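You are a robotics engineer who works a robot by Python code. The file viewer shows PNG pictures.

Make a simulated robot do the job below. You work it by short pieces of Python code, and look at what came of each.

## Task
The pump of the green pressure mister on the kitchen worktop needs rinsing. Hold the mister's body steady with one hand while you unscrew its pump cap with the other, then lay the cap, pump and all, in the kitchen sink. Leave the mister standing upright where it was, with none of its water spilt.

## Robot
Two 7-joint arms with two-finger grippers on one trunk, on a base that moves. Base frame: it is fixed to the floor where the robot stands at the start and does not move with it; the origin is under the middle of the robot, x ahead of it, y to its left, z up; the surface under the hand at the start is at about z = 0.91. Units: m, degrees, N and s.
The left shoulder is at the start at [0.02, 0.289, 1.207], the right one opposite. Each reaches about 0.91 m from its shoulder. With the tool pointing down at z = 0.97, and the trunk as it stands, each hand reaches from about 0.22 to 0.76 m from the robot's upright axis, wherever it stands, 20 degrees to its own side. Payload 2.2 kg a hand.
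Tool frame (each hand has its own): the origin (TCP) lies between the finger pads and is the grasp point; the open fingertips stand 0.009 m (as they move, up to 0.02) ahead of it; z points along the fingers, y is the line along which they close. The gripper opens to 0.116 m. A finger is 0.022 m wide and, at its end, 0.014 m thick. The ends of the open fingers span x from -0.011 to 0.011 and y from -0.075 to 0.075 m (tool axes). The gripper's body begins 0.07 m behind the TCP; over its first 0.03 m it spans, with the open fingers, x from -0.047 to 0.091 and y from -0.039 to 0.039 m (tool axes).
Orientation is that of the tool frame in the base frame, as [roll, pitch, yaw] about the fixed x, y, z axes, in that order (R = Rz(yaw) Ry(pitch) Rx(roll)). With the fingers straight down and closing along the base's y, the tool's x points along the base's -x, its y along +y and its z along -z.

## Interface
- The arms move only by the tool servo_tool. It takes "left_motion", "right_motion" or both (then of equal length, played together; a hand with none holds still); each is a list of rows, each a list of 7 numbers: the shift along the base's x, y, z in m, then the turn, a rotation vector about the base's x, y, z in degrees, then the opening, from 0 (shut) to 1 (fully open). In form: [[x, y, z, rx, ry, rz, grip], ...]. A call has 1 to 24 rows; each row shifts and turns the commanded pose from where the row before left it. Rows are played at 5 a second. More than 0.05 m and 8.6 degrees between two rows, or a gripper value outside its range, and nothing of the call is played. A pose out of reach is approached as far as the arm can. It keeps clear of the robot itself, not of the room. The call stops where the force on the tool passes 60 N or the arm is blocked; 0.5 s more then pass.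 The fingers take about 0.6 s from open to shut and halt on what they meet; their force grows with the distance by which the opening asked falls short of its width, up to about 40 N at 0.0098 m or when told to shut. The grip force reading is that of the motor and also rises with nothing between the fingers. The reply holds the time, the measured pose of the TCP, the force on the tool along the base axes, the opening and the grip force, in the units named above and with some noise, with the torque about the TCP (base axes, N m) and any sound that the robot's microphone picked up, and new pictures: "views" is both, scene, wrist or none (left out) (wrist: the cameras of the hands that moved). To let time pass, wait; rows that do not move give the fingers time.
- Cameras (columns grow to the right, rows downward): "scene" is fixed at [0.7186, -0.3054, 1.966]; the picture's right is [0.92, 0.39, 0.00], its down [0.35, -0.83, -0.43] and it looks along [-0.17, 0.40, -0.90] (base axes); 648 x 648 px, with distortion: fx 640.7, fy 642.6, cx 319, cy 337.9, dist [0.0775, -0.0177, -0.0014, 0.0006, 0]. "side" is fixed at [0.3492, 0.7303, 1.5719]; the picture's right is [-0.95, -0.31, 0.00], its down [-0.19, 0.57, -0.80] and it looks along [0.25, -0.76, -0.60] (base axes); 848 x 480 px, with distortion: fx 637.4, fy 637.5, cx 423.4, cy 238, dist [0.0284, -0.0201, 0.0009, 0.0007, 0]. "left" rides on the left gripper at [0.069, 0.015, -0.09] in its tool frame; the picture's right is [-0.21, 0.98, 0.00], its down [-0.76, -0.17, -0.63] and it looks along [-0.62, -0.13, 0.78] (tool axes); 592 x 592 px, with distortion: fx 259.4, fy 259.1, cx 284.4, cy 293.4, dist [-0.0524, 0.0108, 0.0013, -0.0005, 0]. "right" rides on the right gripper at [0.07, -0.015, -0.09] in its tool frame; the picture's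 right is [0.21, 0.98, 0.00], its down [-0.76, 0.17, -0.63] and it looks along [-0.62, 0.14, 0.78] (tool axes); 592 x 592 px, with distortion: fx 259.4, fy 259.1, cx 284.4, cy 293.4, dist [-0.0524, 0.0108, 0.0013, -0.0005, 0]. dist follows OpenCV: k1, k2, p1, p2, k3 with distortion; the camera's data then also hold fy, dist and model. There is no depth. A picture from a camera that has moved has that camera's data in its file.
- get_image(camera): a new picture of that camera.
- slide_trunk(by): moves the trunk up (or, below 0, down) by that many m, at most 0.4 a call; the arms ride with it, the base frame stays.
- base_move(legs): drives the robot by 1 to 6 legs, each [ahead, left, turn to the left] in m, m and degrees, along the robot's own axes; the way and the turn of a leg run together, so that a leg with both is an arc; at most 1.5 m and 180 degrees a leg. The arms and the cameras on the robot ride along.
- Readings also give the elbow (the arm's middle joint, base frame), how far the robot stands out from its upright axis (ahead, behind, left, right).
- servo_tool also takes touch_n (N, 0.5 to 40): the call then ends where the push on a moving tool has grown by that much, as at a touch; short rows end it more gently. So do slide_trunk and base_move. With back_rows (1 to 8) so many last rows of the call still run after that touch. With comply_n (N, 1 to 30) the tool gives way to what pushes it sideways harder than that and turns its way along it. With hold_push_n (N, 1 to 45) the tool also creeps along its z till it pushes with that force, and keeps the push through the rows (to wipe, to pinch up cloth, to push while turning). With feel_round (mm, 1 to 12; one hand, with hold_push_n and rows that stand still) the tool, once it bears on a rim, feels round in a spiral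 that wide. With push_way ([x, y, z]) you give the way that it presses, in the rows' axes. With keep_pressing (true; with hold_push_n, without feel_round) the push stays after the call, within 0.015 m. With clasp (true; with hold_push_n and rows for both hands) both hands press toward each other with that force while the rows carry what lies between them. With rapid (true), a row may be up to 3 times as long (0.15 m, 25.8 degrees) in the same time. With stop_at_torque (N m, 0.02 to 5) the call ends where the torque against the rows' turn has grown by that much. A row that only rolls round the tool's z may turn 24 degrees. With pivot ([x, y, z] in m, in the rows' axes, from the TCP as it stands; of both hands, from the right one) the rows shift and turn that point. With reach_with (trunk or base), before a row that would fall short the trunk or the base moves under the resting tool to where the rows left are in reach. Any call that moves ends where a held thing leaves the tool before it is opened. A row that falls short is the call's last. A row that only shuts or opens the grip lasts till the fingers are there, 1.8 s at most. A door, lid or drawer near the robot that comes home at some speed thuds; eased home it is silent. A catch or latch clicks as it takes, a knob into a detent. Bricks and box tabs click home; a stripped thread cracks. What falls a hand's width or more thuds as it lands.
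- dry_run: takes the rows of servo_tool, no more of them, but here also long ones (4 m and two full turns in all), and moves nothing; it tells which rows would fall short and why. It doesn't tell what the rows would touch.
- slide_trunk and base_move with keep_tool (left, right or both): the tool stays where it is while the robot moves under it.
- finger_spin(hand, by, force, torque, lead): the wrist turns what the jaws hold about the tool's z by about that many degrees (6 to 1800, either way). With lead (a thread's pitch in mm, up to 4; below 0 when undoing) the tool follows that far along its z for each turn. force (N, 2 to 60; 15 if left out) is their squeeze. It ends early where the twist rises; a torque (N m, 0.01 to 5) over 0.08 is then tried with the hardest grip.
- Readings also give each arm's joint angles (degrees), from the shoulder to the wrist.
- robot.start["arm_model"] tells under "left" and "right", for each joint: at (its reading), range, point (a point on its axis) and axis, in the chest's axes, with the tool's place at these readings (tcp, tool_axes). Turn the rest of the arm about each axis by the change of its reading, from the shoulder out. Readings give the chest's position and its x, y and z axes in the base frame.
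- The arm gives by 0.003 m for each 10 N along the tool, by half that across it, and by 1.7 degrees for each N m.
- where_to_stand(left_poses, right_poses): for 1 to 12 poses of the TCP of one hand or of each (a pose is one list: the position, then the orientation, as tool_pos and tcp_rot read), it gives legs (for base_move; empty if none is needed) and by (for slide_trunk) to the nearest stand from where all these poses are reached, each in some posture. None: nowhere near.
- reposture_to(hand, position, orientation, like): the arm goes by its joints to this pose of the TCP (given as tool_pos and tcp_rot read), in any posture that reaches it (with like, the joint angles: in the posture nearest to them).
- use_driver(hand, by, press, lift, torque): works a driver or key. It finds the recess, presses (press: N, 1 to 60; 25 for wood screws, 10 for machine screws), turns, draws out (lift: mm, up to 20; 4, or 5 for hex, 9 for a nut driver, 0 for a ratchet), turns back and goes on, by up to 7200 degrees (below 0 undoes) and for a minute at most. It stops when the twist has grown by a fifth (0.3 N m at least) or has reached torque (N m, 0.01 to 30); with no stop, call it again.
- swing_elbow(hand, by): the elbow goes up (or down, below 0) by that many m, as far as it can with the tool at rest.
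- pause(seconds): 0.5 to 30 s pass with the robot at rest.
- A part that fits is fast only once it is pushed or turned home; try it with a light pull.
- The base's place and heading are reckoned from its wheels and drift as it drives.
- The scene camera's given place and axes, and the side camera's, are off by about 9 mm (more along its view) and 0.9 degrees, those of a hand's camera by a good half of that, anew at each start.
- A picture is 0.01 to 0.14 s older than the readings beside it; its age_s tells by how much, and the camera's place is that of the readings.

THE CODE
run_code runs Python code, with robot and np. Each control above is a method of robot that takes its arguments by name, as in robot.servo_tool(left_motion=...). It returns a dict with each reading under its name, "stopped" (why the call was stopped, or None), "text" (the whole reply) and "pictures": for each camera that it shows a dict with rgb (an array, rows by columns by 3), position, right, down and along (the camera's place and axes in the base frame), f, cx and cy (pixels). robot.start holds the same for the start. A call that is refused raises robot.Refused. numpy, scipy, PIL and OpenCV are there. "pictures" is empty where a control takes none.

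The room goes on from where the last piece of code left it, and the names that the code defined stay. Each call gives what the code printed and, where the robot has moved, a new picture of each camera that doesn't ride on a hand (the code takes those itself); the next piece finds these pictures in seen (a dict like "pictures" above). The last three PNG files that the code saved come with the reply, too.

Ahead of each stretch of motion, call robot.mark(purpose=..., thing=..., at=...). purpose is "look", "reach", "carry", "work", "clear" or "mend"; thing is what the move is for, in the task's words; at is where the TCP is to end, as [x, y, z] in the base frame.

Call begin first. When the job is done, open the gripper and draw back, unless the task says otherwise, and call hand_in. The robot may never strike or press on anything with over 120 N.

Request:
begin()

```text
The code runs in /workdir/runs/start0.
clock: 0.0
left_tool_pos: [0.4636, 0.342, 1.3257]
left_tcp_rot: [-179.9, 0.0, 180.0]
left_force: [0.3, 0.4, -0.1]
left_wrist_torque: [0.01, -0.02, -0.01]
left_finger_gap: 0.1145
left_gripper_force: 0.0
left_joint angles: [166.3, 22.1, 17.9, 87.2, -25.0, -85.9, 15.5]
left_elbow: [0.1279, 0.4168, 1.5308]
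right_tool_pos: [0.4655, -0.0859, 1.287]
right_tcp_rot: [180.0, 0.0, 179.9]
right_force: [-0.4, -0.7, -0.3]
right_wrist_torque: [0.01, 0.01, 0.0]
right_finger_gap: 0.1144
right_gripper_force: 0.1
right_joint angles: [158.2, -0.5, 33.3, 83.0, -11.7, -78.4, 33.9]
right_elbow: [0.1777, -0.2647, 1.5321]
trunk travel left (down, up): [-0.35, 0.14]
robot x, y, heading: [0.0016, 0.0025, 0.2]
stands out: [0.52, 0.274, 0.493, 0.354]
chest position: [0.0049, 0.0018, 1.2057]
chest axes: [[1.0, 0.0, -0.0034], [0.0, 1.0, -0.0016], [0.0034, 0.0016, 1.0]]
at 0 s; pictures: scene, side
```

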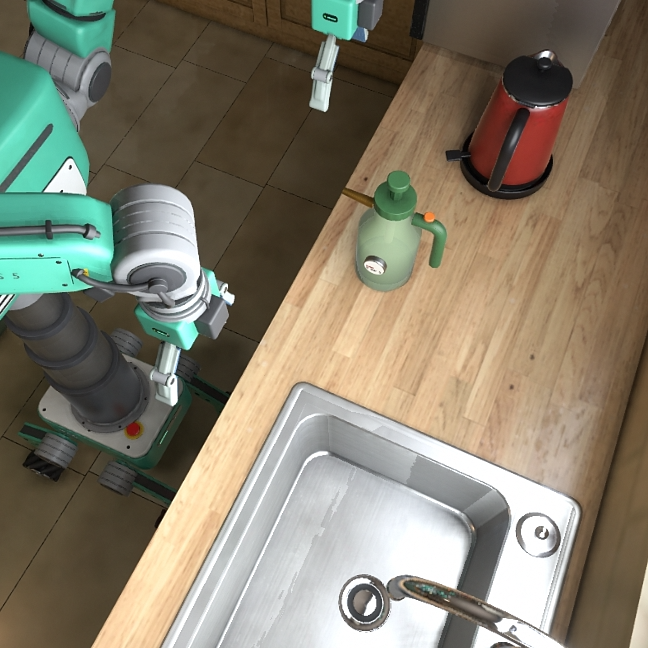

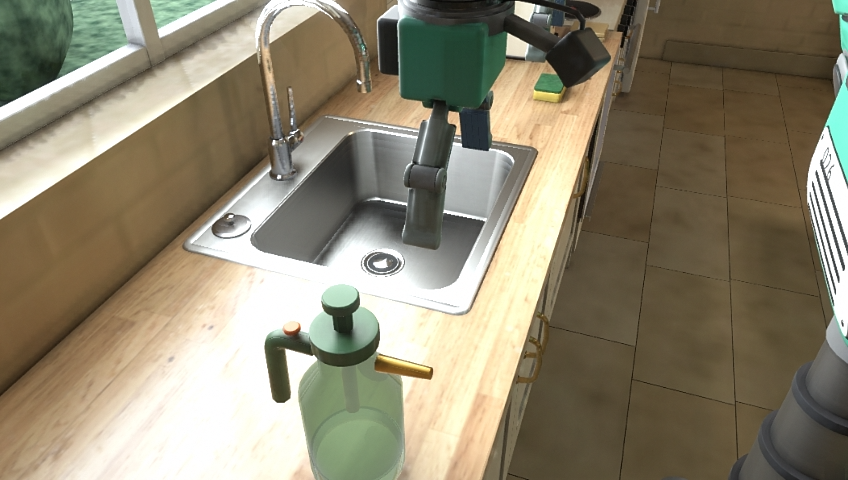

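```python
import numpy as np, cv2
from PIL import Image
print(robot.start.keys())
P={}
for c in ['scene','side','left','right']:
    r=robot.get_image(camera=c)
    p=r['pictures'][c]
    P[c]=p
    print(c,{k:v for k,v in p.items() if k!='rgb'})
Image.fromarray(P['left']['rgb']).save('left.png')
Image.fromarray(P['right']['rgb']).save('right.png')
print(robot.start['arm_model'])
```

```text
dict_keys(['stopped', 'text', 'clock', 'left_tool_pos', 'left_tcp_rot', 'left_force', 'left_wrist_torque', 'left_finger_gap', 'left_gripper_force', 'left_joint angles', 'left_elbow', 'right_tool_pos', 'right_tcp_rot', 'right_force', 'right_wrist_torque', 'right_finger_gap', 'right_gripper_force', 'right_joint angles', 'right_elbow', 'trunk travel left (down, up)', 'robot x, y, heading', 'stands out', 'chest position', 'chest axes', 'pictures', 'arm_model'])
scene {'position': array([ 0.7186, -0.3054,  1.966 ]), 'right': array([0.9203, 0.3912, 0.    ]), 'down': array([ 0.3533, -0.8312, -0.4293]), 'along': array([-0.168 ,  0.3951, -0.9031]), 'f': 640.7, 'cx': 319.0, 'cy': 337.9, 'fy': 642.6, 'dist': array([ 0.0775, -0.0177, -0.0014,  0.0006,  0.    ]), 'model': 'radial', 'age_s': 0.063}
side {'position': array([0.3492, 0.7303, 1.5719]), 'right': array([-0.9502, -0.3117,  0.    ]), 'down': array([-0.1876,  0.5718, -0.7986]), 'along': array([ 0.2489, -0.7588, -0.6018]), 'f': 637.4, 'cx': 423.4, 'cy': 238.0, 'fy': 637.5, 'dist': array([ 0.0284, -0.0201,  0.0009,  0.0007,  0.    ]), 'model': 'radial', 'age_s': 0.085}
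left {'position': array([0.3948, 0.3573, 1.4142]), 'right': array([ 0.2146,  0.9767, -0.001 ]), 'down': array([ 0.7574, -0.1657,  0.6315]), 'along': array([ 0.6167, -0.1363, -0.7753]), 'f': 259.4, 'cx': 284.4, 'cy': 293.4, 'fy': 259.1, 'dist': array([-0.0524,  0.0108,  0.0013, -0.0005,  0.    ]), 'model': 'radial', 'age_s': 0.044}
right {'position': array([ 0.3965, -0.0988,  1.378 ]), 'right': array([-0.2145,  0.9767, -0.    ]), 'down': array([0.7577, 0.1664, 0.631 ]), 'along': array([ 0.6163,  0.1353, -0.7759]), 'f': 259.4, 'cx': 284.4, 'cy': 293.4, 'fy': 259.1, 'dist': array([-0.0524,  0.0108,  0.0013, -0.0005,  0.    ]), 'model': 'radial', 'age_s': 0.046}
{'left': {'at': [166.28, 22.1, 17.91, 87.18, -25.02, -85.91, 15.48], 'range': [[-66.0, 170.0], [-23.0, 147.0], [-147.0, 147.0], [2.0, 144.0], [-164.0, 164.0], [-115.0, 115.0], [-172.0, 172.0]], 'point': [[0.0159, 0.2137, 0.0014], [0.0159, 0.2867, 0.0015], [0.0396, 0.3276, 0.1], [0.1246, 0.4142, 0.3262], [0.2333, 0.3977, 0.3474], [0.453, 0.337, 0.3324], [0.4533, 0.3371, 0.2774]], 'axis': [[0.0, -1.0, -0.0016], [-0.9723, -0.0004, 0.2339], [-0.2167, -0.3748, -0.9014], [0.2152, 0.8823, -0.4186], [-0.9617, 0.2659, 0.066], [-0.2667, -0.9638, -0.0038], [-0.0062, -0.0023, 1.0]], 'slides': [False, False, False, False, False, False, False], 'tcp': [0.4543, 0.3374, 0.1247], 'tool_axes': [[-1.0, -0.0002, -0.0062], [-0.0002, 1.0, 0.0023], [0.0062, 0.0023, -1.0]]}, 'right': {'at': [158.2, -0.48, 33.32, 83.01, -11.68, -78.36, 33.88], 'range': [[-66.0, 170.0], [-23.0, 147.0], [-147.0, 147.0], [2.0, 144.0], [-164.0, 164.0], [-115.0, 115.0], [-172.0, 172.0]], 'point': [[0.0159, -0.2176, 0.0007], [0.0159, -0.2905, 0.0006], [0.0561, -0.2898, 0.1022], [0.1742, -0.2708, 0.3293], [0.2702, -0.214, 0.3383], [0.4563, -0.0891, 0.2936], [0.4566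, -0.089, 0.2386]], 'axis': [[0.0, -1.0, -0.0016], [0.9297, 0.0006, -0.3683], [0.3683, 0.0068, 0.9297], [-0.5132, 0.8353, 0.1972], [0.8143, 0.5465, -0.1957], [0.5575, -0.8302, 0.0014], [0.006, 0.0024, -1.0]], 'slides': [False, False, False, False, False, False, False], 'tcp': [0.4575, -0.0886, 0.086], 'tool_axes': [[-1.0, 0.0, -0.006], [0.0, 1.0, 0.0024], [0.006, 0.0024, -1.0]]}}
at 0 s; pictures: left.png, right.png
```

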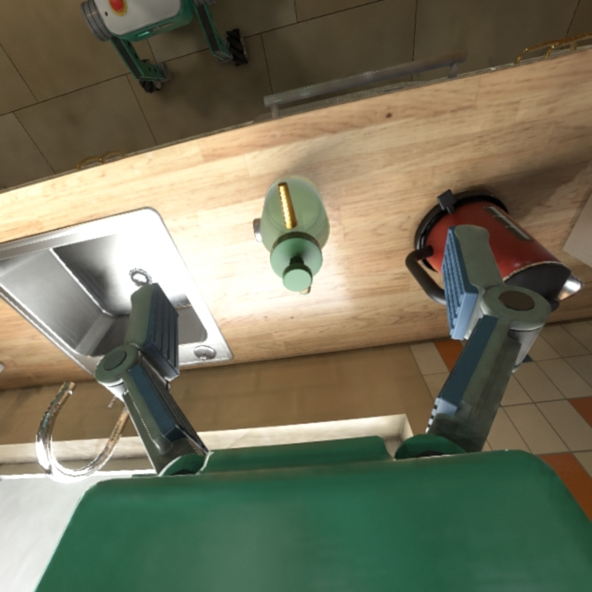

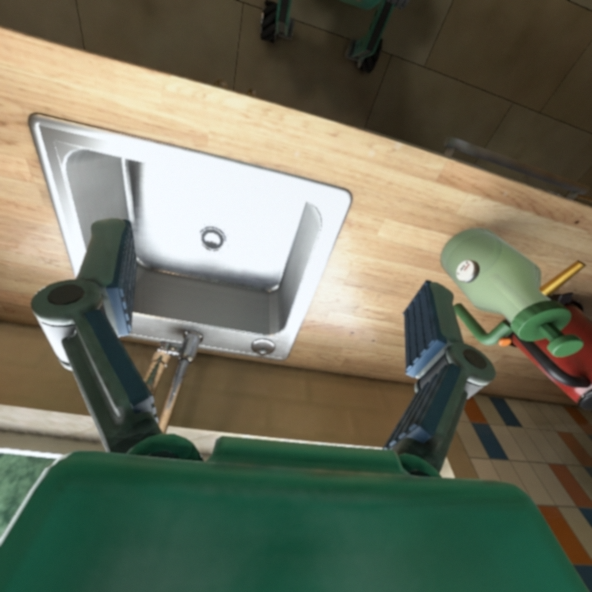

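```python
def crop(p,box,s,name,grid=10):
    x0,y0,x1,y1=box
    im=p['rgb'][y0:y1,x0:x1]
    im=cv2.resize(im,None,fx=s,fy=s,interpolation=cv2.INTER_CUBIC)
    im=np.ascontiguousarray(im)
    for x in range((x0//grid+1)*grid,x1,grid):
        X=int((x-x0+0.5)*s); cv2.line(im,(X,0),(X,8),(255,255,0),1)
        if x%(2*grid)==0: cv2.putText(im,str(x),(X-12,20),0,0.4,(255,0,0),1)
    for y in range((y0//grid+1)*grid,y1,grid):
        Y=int((y-y0+0.5)*s); cv2.line(im,(0,Y),(8,Y),(255,255,0),1)
        if y%(2*grid)==0: cv2.putText(im,str(y),(10,Y+4),0,0.4,(255,0,0),1)
    Image.fromarray(im).save(name)
crop(P['scene'],(330,155,470,305),6,'a.png')
crop(P['side'],(250,270,450,480),5,'b.png')
crop(P['right'],(430,210,592,380),6,'c.png')
```

```text
at 0 s; pictures: a.png, b.png, c.png
```

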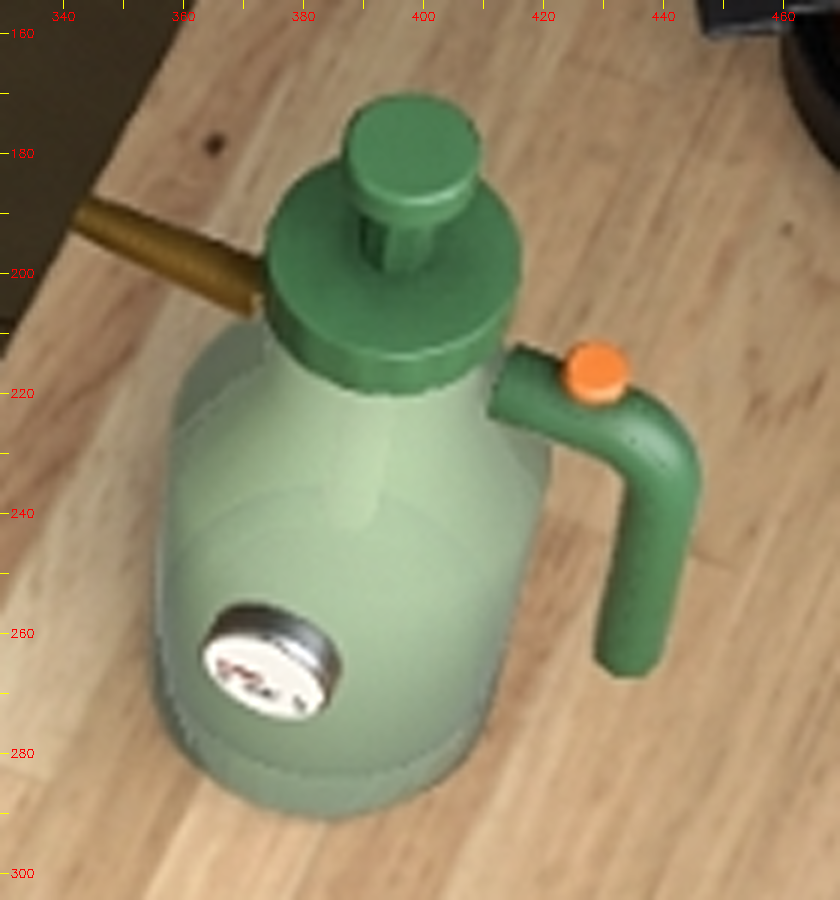

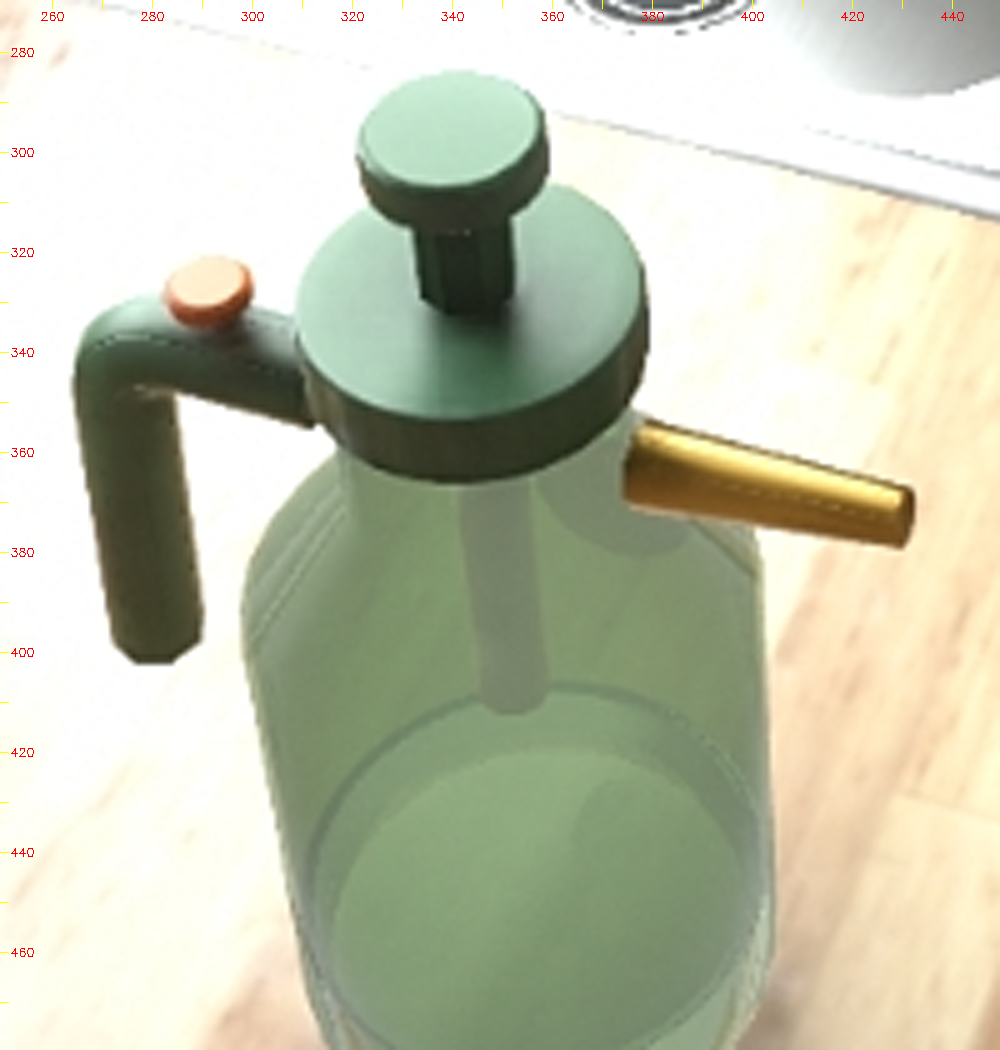

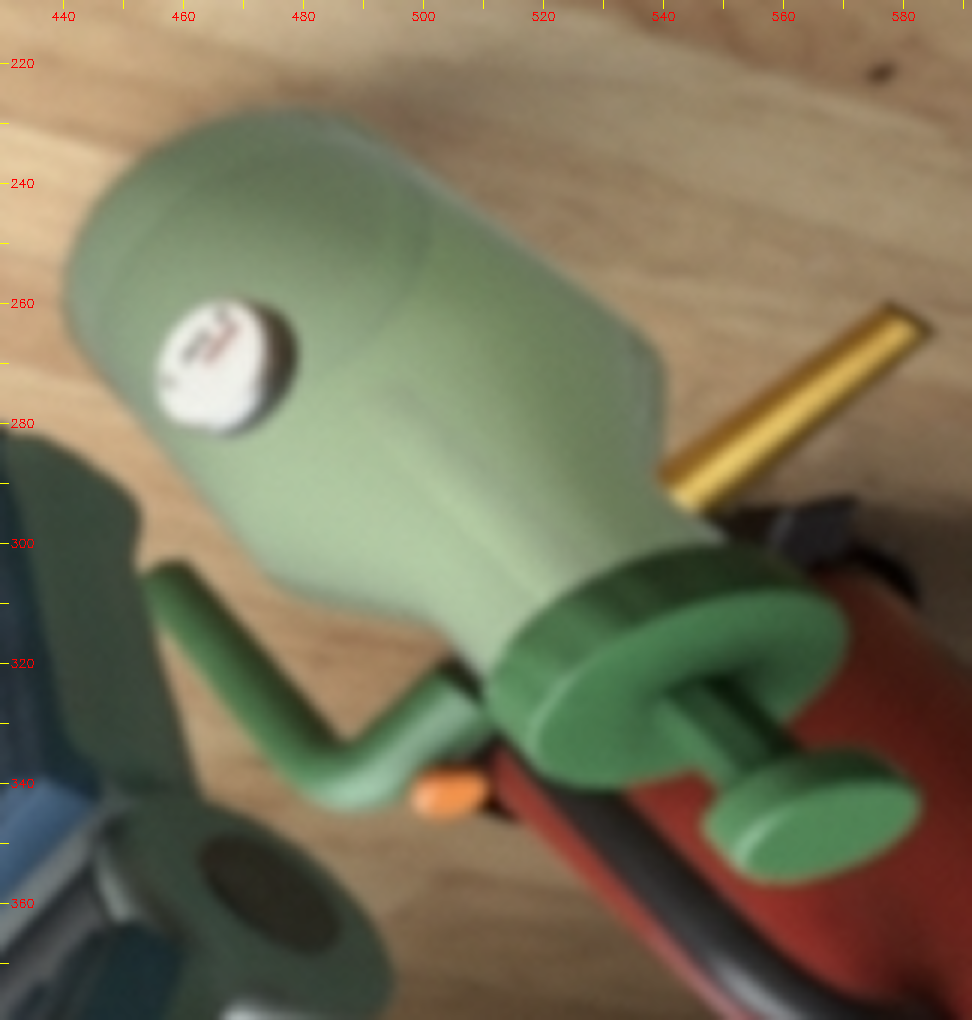

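```python
crop(P['left'],(240,165,345,305),7,'a.png')
def ray(p,uv):
    K=np.array([[p['f'],0,p['cx']],[0,p['fy'],p['cy']],[0,0,1]])
    n=cv2.undistortPoints(np.array([[uv]],float),K,np.array(p['dist'],float))[0,0]
    d=n[0]*np.array(p['right'])+n[1]*np.array(p['down'])+np.array(p['along'])
    return np.array(p['position'],float),d/np.linalg.norm(d)
def proj(p,X):
    X=np.atleast_2d(np.array(X,float))-np.array(p['position'])
    C=np.stack([X@np.array(p['right']),X@np.array(p['down']),X@np.array(p['along'])],1)
    K=np.array([[p['f'],0,p['cx']],[0,p['fy'],p['cy']],[0,0,1]])
    return cv2.projectPoints(C,np.zeros(3),np.zeros(3),K,np.array(p['dist'],float))[0][:,0]
def tri(obs):
    A=np.zeros((3,3));b=np.zeros(3)
    for p,uv in obs:
        o,d=ray(p,uv);M=np.eye(3)-np.outer(d,d);A+=M;b+=M@o
    X=np.linalg.solve(A,b)
    return X,[np.round(proj(p,X)[0]-uv,1) for p,uv in obs]
def onz(p,uv,z):
    o,d=ray(p,uv);return o+d*(z-o[2])/d[2]
np.set_printoptions(precision=4,suppress=True)
pts={'knob':{'scene':(398,179.3),'side':(339.8,295.2),'right':(567.5,348),'left':(297,279)},
'orange':{'scene':(428.8,216),'side':(291,326.5),'right':(505,342)},
'spout':{'scene':(343,189.7),'side':(431.5,373),'right':(581.5,262),'left':(283,183)},
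'gauge':{'scene':(373.5,267),'right':(464.5,270.5),'left':(255,230)},
'captop':{'scene':(395,197),'side':(343.5,329),'right':(545,324)},
'hend':{'scene':(434,264),'side':(281,398),'right':(457,306)},
}
for k,v in pts.items():
    print(k,*tri([(P[c],uv) for c,uv in v.items()]))
    if 'side' in v: print('   fixed',*tri([(P[c],uv) for c,uv in v.items() if c in('scene','side')]))
    if 'left' in v: print('   hands',*tri([(P[c],uv) for c,uv in v.items() if c in('left','right')]))
```

```text
knob [0.5717 0.3331 1.1689] [array([-4.9,  2.6]), array([-9.6, -0.7]), array([3.9, 0.1]), array([-0.1, -0.1])]
   fixed [0.5698 0.3352 1.1709] [array([-5.4,  0.3]), array([-8.9, -0.5])]
   hands [0.5746 0.3329 1.1659] [array([ 0. , -0.3]), array([0. , 0.4])]
orange [0.6321 0.3314 1.1081] [array([-4.9,  3. ]), array([-9. , -1.1]), array([ 3. , -0.1])]
   fixed [0.63   0.3337 1.1103] [array([-5.4,  0.6]), array([-8.6, -0.7])]
spout [0.4807 0.3364 1.0954] [array([-4.8,  2.4]), array([-10.3,  -0.1]), array([4.5, 0.7]), array([-0. , -1.8])]
   fixed [0.4786 0.3391 1.0987] [array([-5.3, -0.5]), array([-9.2,  0.1])]
   hands [0.4832 0.3357 1.0911] [array([-0.4,  0.5]), array([-0.1, -0.6])]
gauge [0.5734 0.2694 1.0078] [array([-2.1,  3. ]), array([2.1, 1.4]), array([1.6, 0.4])]
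   hands [0.5732 0.2664 1.005 ] [array([-0.1,  0.1]), array([-0. , -0.1])]
captop [0.5708 0.3342 1.1252] [array([-5.1,  2. ]), array([-9.1, -0.3]), array([2.5, 0.2])]
   fixed [0.5695 0.3358 1.1271] [array([-5.3,  0.2]), array([-8.7, -0.4])]
hend [0.6623 0.3312 0.9846] [array([-4.4,  2.1]), array([-8.3, -1.3]), array([ 1.8, -0.6])]
   fixed [0.6604 0.333  0.9859] [array([-5. ,  0.5]), array([-7.8, -0.5])]
at 0 s; pictures: a.png
```

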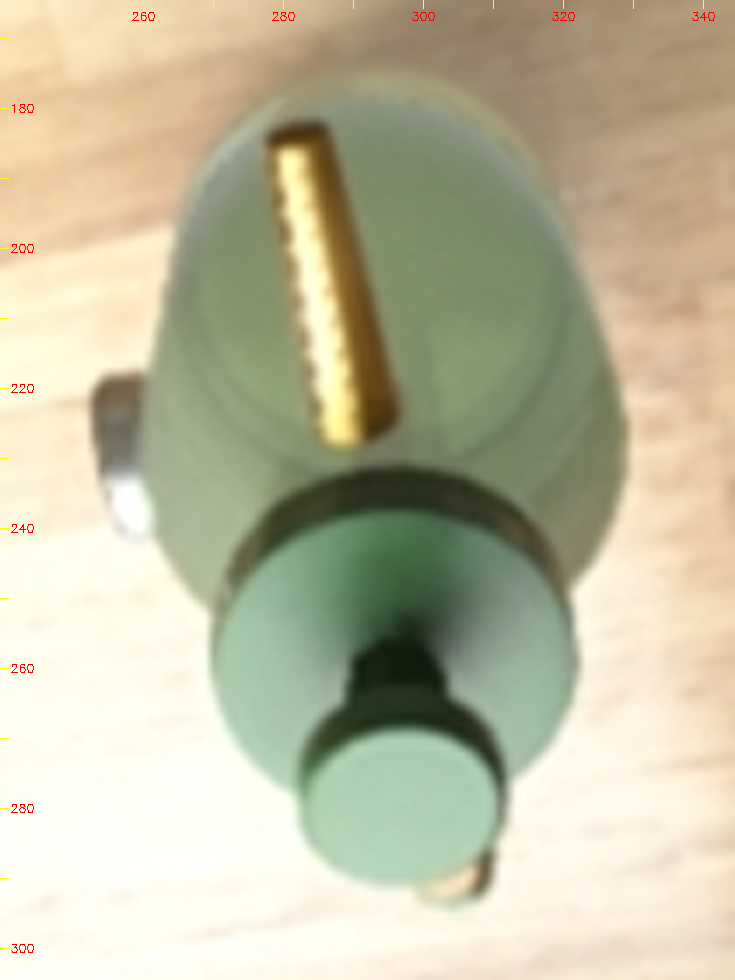

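```python
crop(P['scene'],(150,360,648,648),2,'a.png',grid=20)
crop(P['side'],(170,0,630,330),2,'b.png',grid=20)
crop(P['right'],(10,90,380,400),3,'c.png',grid=20)
```

```text
at 0 s; pictures: a.png, b.png, c.png
```

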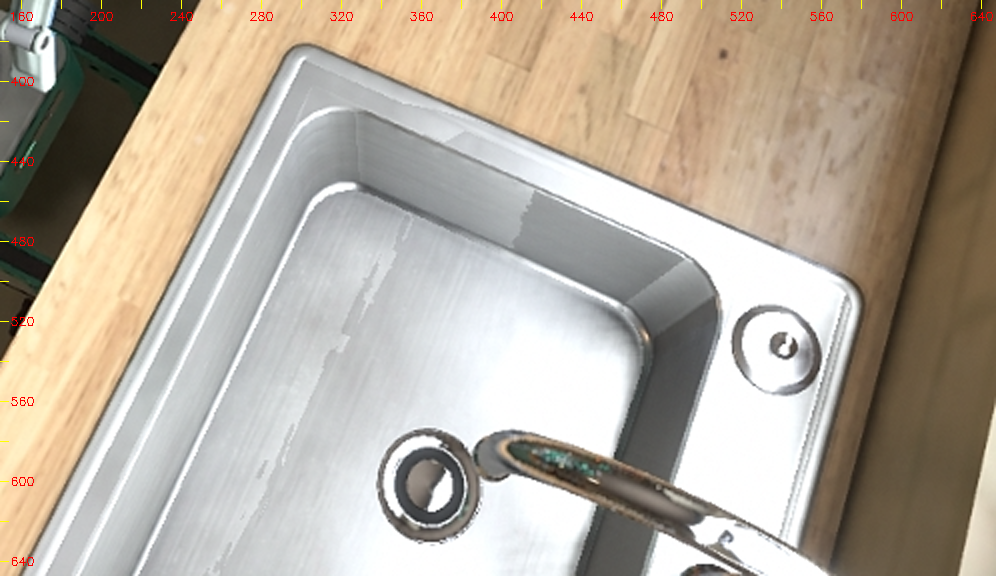

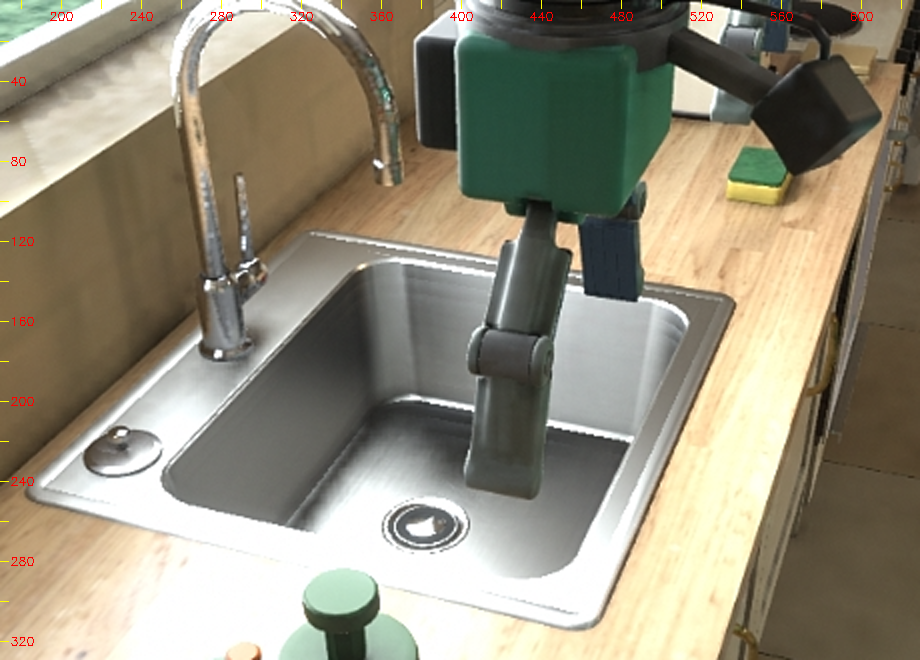

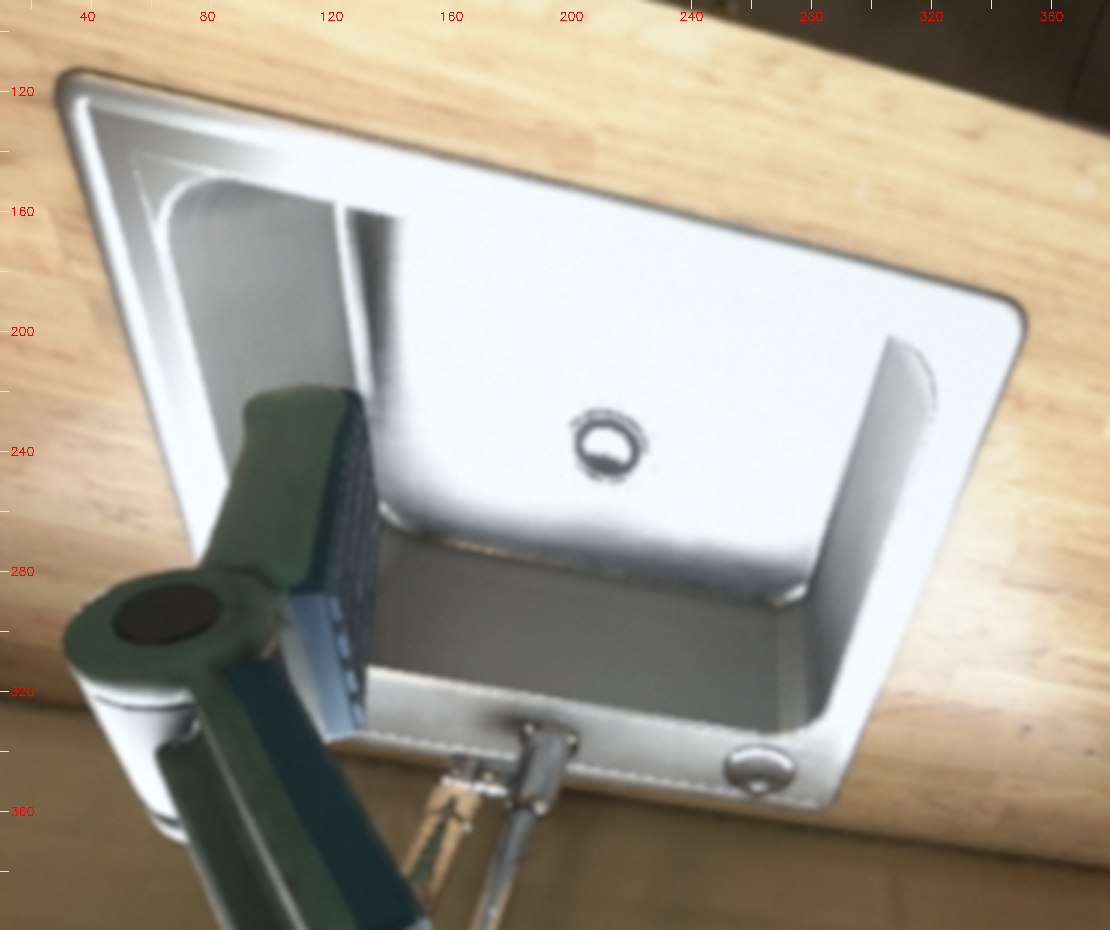

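```python
from scipy.optimize import least_squares
from scipy.spatial.transform import Rotation as Rot
pts.update({'drain':{'scene':(364,602),'side':(382,262),'right':(211.5,238.5),'left':(140,277)},
'plug':{'scene':(541.5,532),'side':(229.5,216),'right':(262,351)},
'c_nl':{'scene':(298,382),'side':(467,312),'right':(350,191),'left':(155,209)},
'c_fl':{'scene':(579,503),'side':(184,246),'right':(285,358),'left':(232,359)},
'c_nr':{'side':(536,150),'right':(31,114)},
'knot':{'scene':(365,178.5),'right':(576,221.5),'left':(388,115)},
})
del pts['hend']
cams=['scene','side','left','right']
def adj(p,v):
    q=dict(p);R=Rot.from_rotvec(v[3:]).as_matrix()
    q['position']=np.array(p['position'])+v[:3]
    for k in('right','down','along'):q[k]=R@np.array(p[k])
    return q
names=list(pts)
X0=np.array([tri([(P[c],uv) for c,uv in pts[k].items()])[0] for k in names])
def res(v):
    Q={c:adj(P[c],v[6*i:6*i+6]) for i,c in enumerate(cams)}
    X=v[24:].reshape(-1,3);r=[]
    for k,x in zip(names,X):
        for c,uv in pts[k].items(): r+=list((proj(Q[c],x)[0]-uv)/(1.5 if k.startswith('c_') else 0.8))
    for i,c in enumerate(cams):
        s=1 if i<2 else 0.55
        r+=list(v[6*i:6*i+3]/(0.006*s))+list(v[6*i+3:6*i+6]/np.radians(0.55*s))
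    return np.array(r)
sol=least_squares(res,np.r_[np.zeros(24),X0.ravel()],loss='soft_l1',f_scale=2)
Q={c:adj(P[c],sol.x[6*i:6*i+6]) for i,c in enumerate(cams)}
for i,c in enumerate(cams): print(c,sol.x[6*i:6*i+3],np.degrees(sol.x[6*i+3:6*i+6]))
for k,x in zip(names,sol.x[24:].reshape(-1,3)): print(k,x,[np.round(proj(Q[c],x)[0]-uv,1) for c,uv in pts[k].items()])
```

```text
scene [-0.0013 -0.0038  0.0019] [-0.3632 -0.0249  0.3755]
side [ 0.0053 -0.0012 -0.    ] [ 0.2916 -0.2686  0.1883]
left [-0.0017 -0.0003  0.0017] [-0.1982  0.2227 -0.3134]
right [ 0.0006  0.0018 -0.0023] [ 0.0115 -0.0955  0.2639]
knob [0.5719 0.331  1.1663] [array([0.1, 0.1]), array([ 0.2, -0.2]), array([-0. , -0.2]), array([0.3, 0.1])]
orange [0.6325 0.3303 1.1055] [array([0.2, 0.1]), array([-0. , -0.1]), array([ 0.1, -0.3])]
spout [0.4807 0.3336 1.0921] [array([-0.1,  0.2]), array([-0.3,  0. ]), array([0.2, 0.1]), array([-0.2, -0.2])]
gauge [0.5697 0.2642 1.0078] [array([-0.2,  0.1]), array([ 0.1, -0.3]), array([0.2, 0.4])]
captop [0.5711 0.3326 1.1229] [array([ 0. , -0.9]), array([0.3, 0.1]), array([-0.7,  0.2])]
drain [ 0.7639 -0.2195  0.7288] [array([0.8, 0.1]), array([ 0.7, -0.1]), array([ 0.4, -0.3]), array([-0.2,  0.1])]
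plug [ 0.9694 -0.0313  0.9273] [array([-0.4,  0.2]), array([-0.2,  0.3]), array([0.1, 0.8])]
c_nl [0.5172 0.0517 0.9046] [array([-0.4,  0.4]), array([-1.7,  0.5]), array([0.6, 1.3]), array([-2.5, -2.1])]
c_fl [1.0173 0.0427 0.9051] [array([-0.6,  0.1]), array([-0.6, -0.2]), array([-0.4,  1.1]), array([ 0.2, -1.4])]
c_nr [ 0.5076 -0.4813  0.8976] [array([-0.1, -0. ]), array([ 0., -0.])]
knot [0.4612 0.5154 0.9046] [array([0.1, 0. ]), array([ 0.1, -0.3]), array([0. , 0.2])]
at 0 s; pictures: none, as the robot has not moved
```

```python
def overlay(p,box,s,circles,name,lines=[]):
    x0,y0,x1,y1=box
    im=np.ascontiguousarray(cv2.resize(p['rgb'][y0:y1,x0:x1],None,fx=s,fy=s,interpolation=cv2.INTER_CUBIC))
    t=np.linspace(0,2*np.pi,90)
    for (cx,cy,z,r) in circles:
        uv=proj(p,np.stack([cx+r*np.cos(t),cy+r*np.sin(t),z+0*t],1))
        uv=((uv-[x0,y0]+0.5)*s)
        for u in uv: cv2.circle(im,(int(u[0]),int(u[1])),1,(255,0,0),-1)
    for L in lines:
        uv=((proj(p,L)-[x0,y0]+0.5)*s).astype(np.int32)
        cv2.polylines(im,[uv],False,(0,0,255),1)
    if name: Image.fromarray(im).save(name)
    return im
ax,ay=0.5715,0.332
C=[(ax,ay,1.1663,0.017),(ax,ay,1.155,0.017),(ax,ay,1.123,0.0335),(ax,ay,1.104,0.0335),(ax,ay,0.905,0.053),(ax,ay,1.03,0.053),(ax,ay,1.07,0.029),(ax,ay,1.01,0.007)]
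overlay(Q['scene'],(330,155,470,305),6,C,'a.png')
overlay(Q['side'],(250,270,450,480),5,C,'b.png')
overlay(Q['right'],(430,210,592,380),6,C,'c.png');
```

```text
at 0 s; pictures: a.png, b.png, c.png
```

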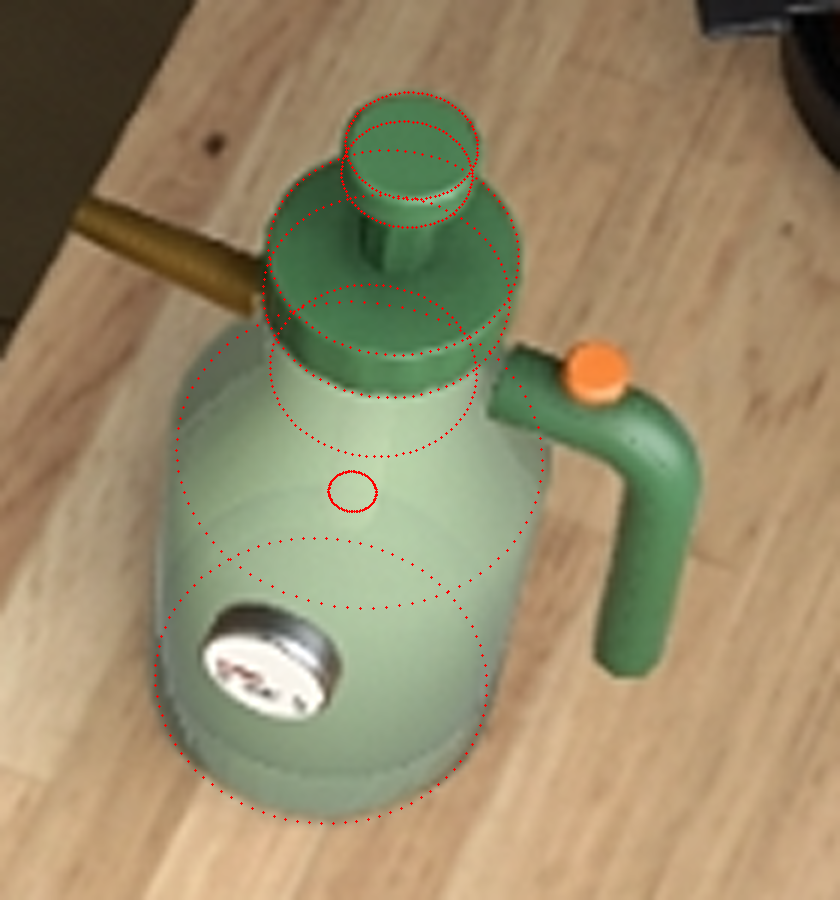

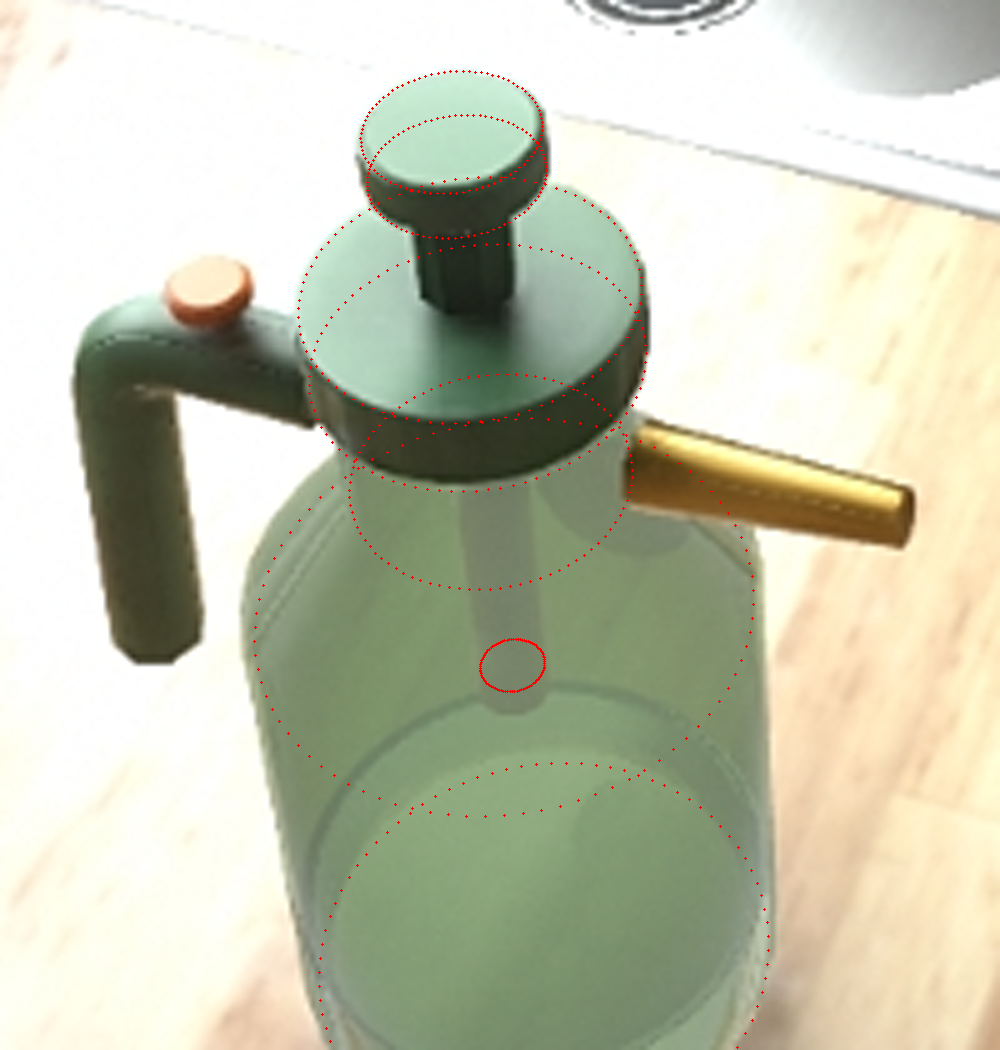

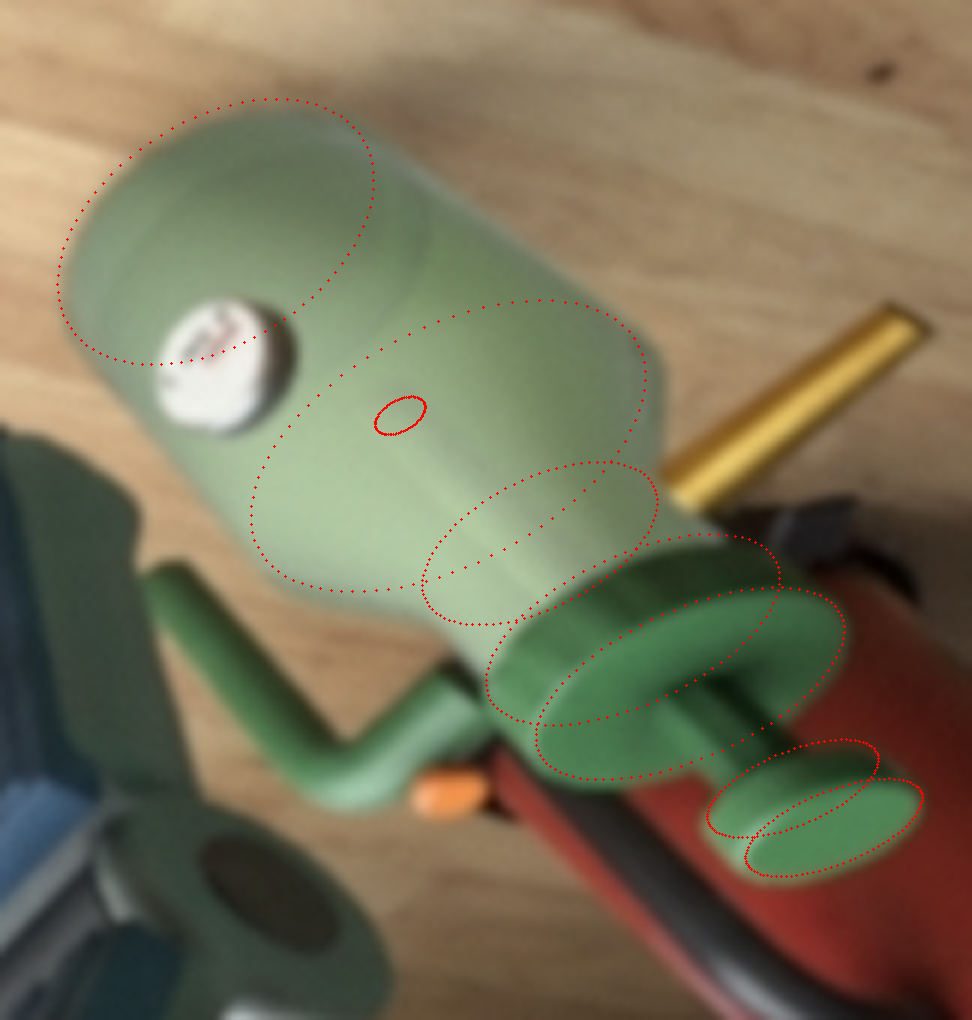

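```python
C=[(ax,ay,0.912,0.055),(ax,ay,0.96,0.055),(ax,ay,1.035,0.055),(ax,ay,1.066,0.0305),(ax,ay,1.0,0.007)]
overlay(Q['scene'],(330,155,470,305),6,C,'a.png')
overlay(Q['side'],(250,270,450,480),5,C,'b.png')
overlay(Q['left'],(240,165,345,305),7,C,'c.png');
zt=0.905
for n,uv in [('edge',(93,645)),('edge',(240,385)),('edge',(345,190)),('edge',(420,45)),('wall',(600,460)),('kettle base',(505,165)),('ksw',(447,155))]:
    print(n,onz(Q['scene'],uv,zt))
for n,uv in [('basin front',(285,445)),('basin front',(190,640)),('basin left',(335,417)),('basin left',(490,485)),('basin back',(509,525)),('basin back',(490,600))]:
    print(n,onz(Q['scene'],uv,zt))
for n,uv in [('floor front',(300,472)),('floor front',(220,640)),('floor left',(340,456)),('floor left',(455,506)),('floor back',(474,540)),('floor back',(452,615))]:
    print(n,onz(Q['scene'],uv,0.73))
for n,uv in [('basin right',(90,149)),('basin right',(68,185)),('basin right',(82,230))]:
    print(n,onz(Q['right'],uv,zt))
for n,uv in [('floor right',(124,170)),('floor right',(131,220))]:
    print(n,onz(Q['right'],uv,0.73))
print('tap tip',tri([(Q['scene'],(397,588)),(Q['side'],(364,89))]))
print('sponge',onz(Q['side'],(548,95),zt))
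print('hend',tri([(Q['scene'],(434,264)),(Q['side'],(281,398)),(Q['right'],(457,306))]))
print('handle root',tri([(Q['scene'],(414,218)),(Q['side'],(311,344)),(Q['right'],(507,326))]))
print('spout root',tri([(Q['scene'],(373,202)),(Q['side'],(376,362)),(Q['right'],(543,292))]))
print('tube tip',tri([(Q['scene'],(388,239)),(Q['side'],(352.5,407.5)),(Q['right'],(494,276))]))
```

```text
edge [ 0.4099 -0.4421  0.905 ]
edge [0.4257 0.0068 0.905 ]
edge [0.4343 0.4724 0.905 ]
edge [0.4371 0.9102 0.905 ]
wall [1.0331 0.1262 0.905 ]
kettle base [0.714  0.6589 0.905 ]
ksw [0.5959 0.6379 0.905 ]
basin front [ 0.544 -0.06   0.905]
basin front [ 0.5378 -0.3817  0.905 ]
basin left [0.6028 0.0191 0.905 ]
basin left [0.8806 0.0136 0.905 ]
basin back [ 0.926  -0.0351  0.905 ]
basin back [ 0.9295 -0.1528  0.905 ]
floor front [ 0.5645 -0.0559  0.73  ]
floor front [ 0.5558 -0.3736  0.73  ]
floor left [0.6237 0.0038 0.73  ]
floor left [0.8589 0.0026 0.73  ]
floor back [ 0.9094 -0.0416  0.73  ]
floor back [ 0.9108 -0.177   0.73  ]
basin right [ 0.5404 -0.3945  0.905 ]
basin right [ 0.6106 -0.4478  0.905 ]
basin right [ 0.7    -0.4446  0.905 ]
floor right [ 0.6259 -0.4341  0.73  ]
floor right [ 0.7543 -0.4342  0.73  ]
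tap tip (array([ 0.7796, -0.2167,  1.1122]), [array([-0.5, -0. ]), array([-0.3, -0. ])])
sponge [ 0.5273 -0.7458  0.905 ]
hend (array([0.6632, 0.3304, 0.9817]), [array([ 0.5, -0.9]), array([ 0. , -0.6]), array([-0.6, -0.7])])
handle root (array([0.6113, 0.3305, 1.0878]), [array([1.1, 0.2]), array([ 0.6, -0.7]), array([ 0.7, -0.8])])
spout root (array([0.5378, 0.3329, 1.0875]), [array([1.1, 0.9]), array([ 1.1, -0.1]), array([ 1.5, -0.2])])
tube tip (array([0.5713, 0.3324, 1.0019]), [array([-0.2, -0.2]), array([0.1, 0.2]), array([-0.3,  0.2])])
at 0 s; pictures: a.png, b.png, c.png
```

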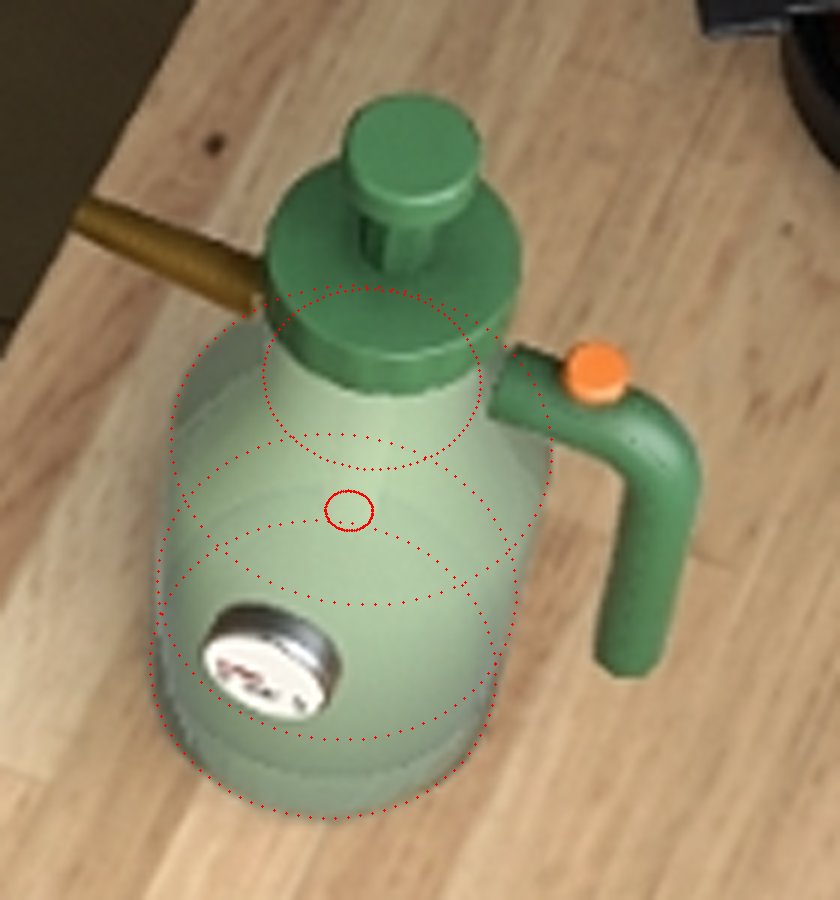

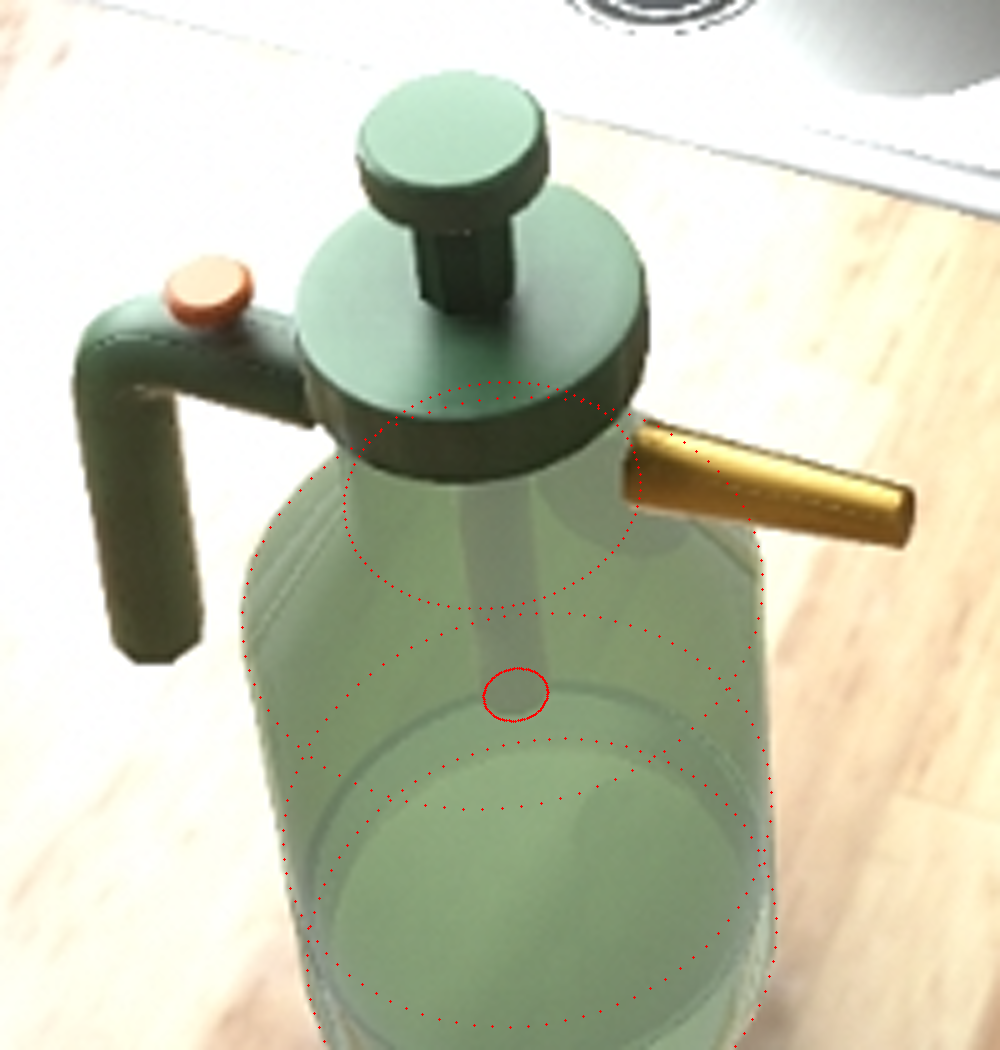

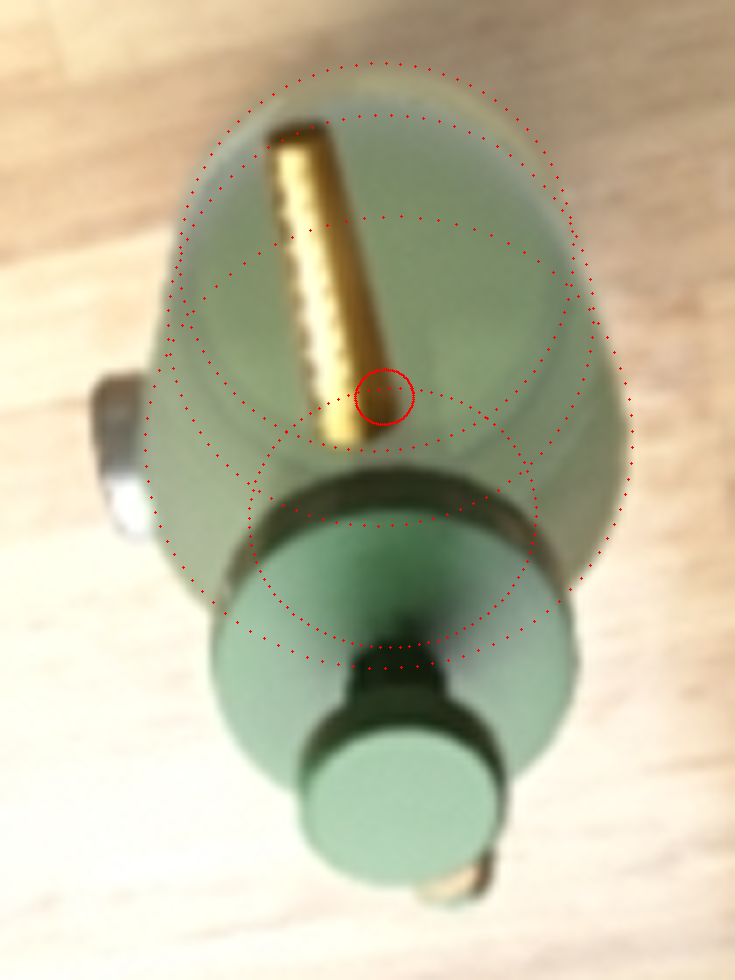

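```python
AM=robot.start['arm_model']
def Rrpy(e): return Rot.from_euler('xyz',e,degrees=True).as_matrix()
def rpy(R): return Rot.from_matrix(R).as_euler('xyz',degrees=True)
def fk(h,q,chest):
    m=AM[h];R=np.eye(3);t=np.zeros(3);pts=[]
    for i in range(7):
        p=np.array(m['point'][i]);a=np.array(m['axis'][i]);a=a/np.linalg.norm(a)
        pts.append(R@p+t)
        Ri=Rot.from_rotvec(a*np.radians(q[i]-m['at'][i])).as_matrix()
        t=t+R@(p-Ri@p);R=R@Ri
    cp,cR=chest
    return cp+cR@(R@np.array(m['tcp'])+t),cR@R@np.array(m['tool_axes']).T,np.array([cp+cR@p for p in pts])
def chest_of(r): return np.array(r['chest position']),np.array(r['chest axes']).T
S=robot.start
print(fk('right',S['right_joint angles'],chest_of(S))[:2])
def side_R(head,pitch):
    h,p=np.radians(head),np.radians(pitch)
    z=np.array([np.cos(h)*np.cos(p),np.sin(h)*np.cos(p),-np.sin(p)])
    x=np.array([np.cos(h)*np.sin(p),np.sin(h)*np.sin(p),np.cos(p)])
    return np.stack([x,np.cross(z,x),z],1)
def rows_path(poses,grips):
    rows=[]
    for (p0,R0),(p1,R1),g in zip(poses[:-1],poses[1:],grips):
        rows.append([*map(float,p1-p0),*map(float,np.degrees(Rot.from_matrix(R1@R0.T).as_rotvec())),float(g)])
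    return rows
def pose(r,h): return np.array(r[h+'_tool_pos']),Rrpy(r[h+'_tcp_rot'])
def lin(p0,R0,p1,R1,n):
    rv=Rot.from_matrix(R1@R0.T).as_rotvec()
    return [(p0+(p1-p0)*s,Rot.from_rotvec(rv*s).as_matrix()@R0) for s in np.linspace(0,1,n+1)]
p0,R0=pose(S,'right')
for head,pitch in [(45,8),(38,8),(52,8)]:
    R1=side_R(head,pitch);G=np.array([ax,ay,0.958]);pre=G-0.10*R1[:,2]
    ps=lin(p0,R0,pre,R1,19)+lin(pre,R1,G,R1,3)[1:]
    d=robot.dry_run(right_motion=rows_path(ps,[1]*30))
    print(head,pitch,d)
```

```text
(array([ 0.4627, -0.0868,  1.2903]), array([[-1.    ,  0.0005,  0.0024],
       [ 0.0005,  1.    , -0.0002],
       [-0.0024, -0.0002, -1.    ]]))
45 8 {'stopped': None, 'text': "right hand would fall short: row 22 (row 22: the arm would meet the robot's body; short by 0.014 m and 0.0 degrees; the last pose is in reach with the trunk moved by -0.05 m; with reach_with the robot looks for a place from which the rows are in reach)", 'right hand would fall short': "row 22 (row 22: the arm would meet the robot's body; short by 0.014 m and 0.0 degrees; the last pose is in reach with the trunk moved by -0.05 m; with reach_with the robot looks for a place from which the rows are in reach)", 'pictures': {}}
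38 8 {'stopped': None, 'text': "right hand would fall short: row 22 (row 22: the arm would meet the robot's body; short by 0.023 m and 0.0 degrees; the last pose is in reach with the trunk moved by -0.1 m; with reach_with the robot looks for a place from which the rows are in reach)", 'right hand would fall short': "row 22 (row 22: the arm would meet the robot's body; short by 0.023 m and 0.0 degrees; the last pose is in reach with the trunk moved by -0.1 m; with reach_with the robot looks for a place from which the rows are in reach)", 'pictures': {}}
52 8 {'stopped': None, 'text': 'every row is in reach', 'every row is in reach': '', 'pictures': {}}
at 0 s; pictures: scene, side
```

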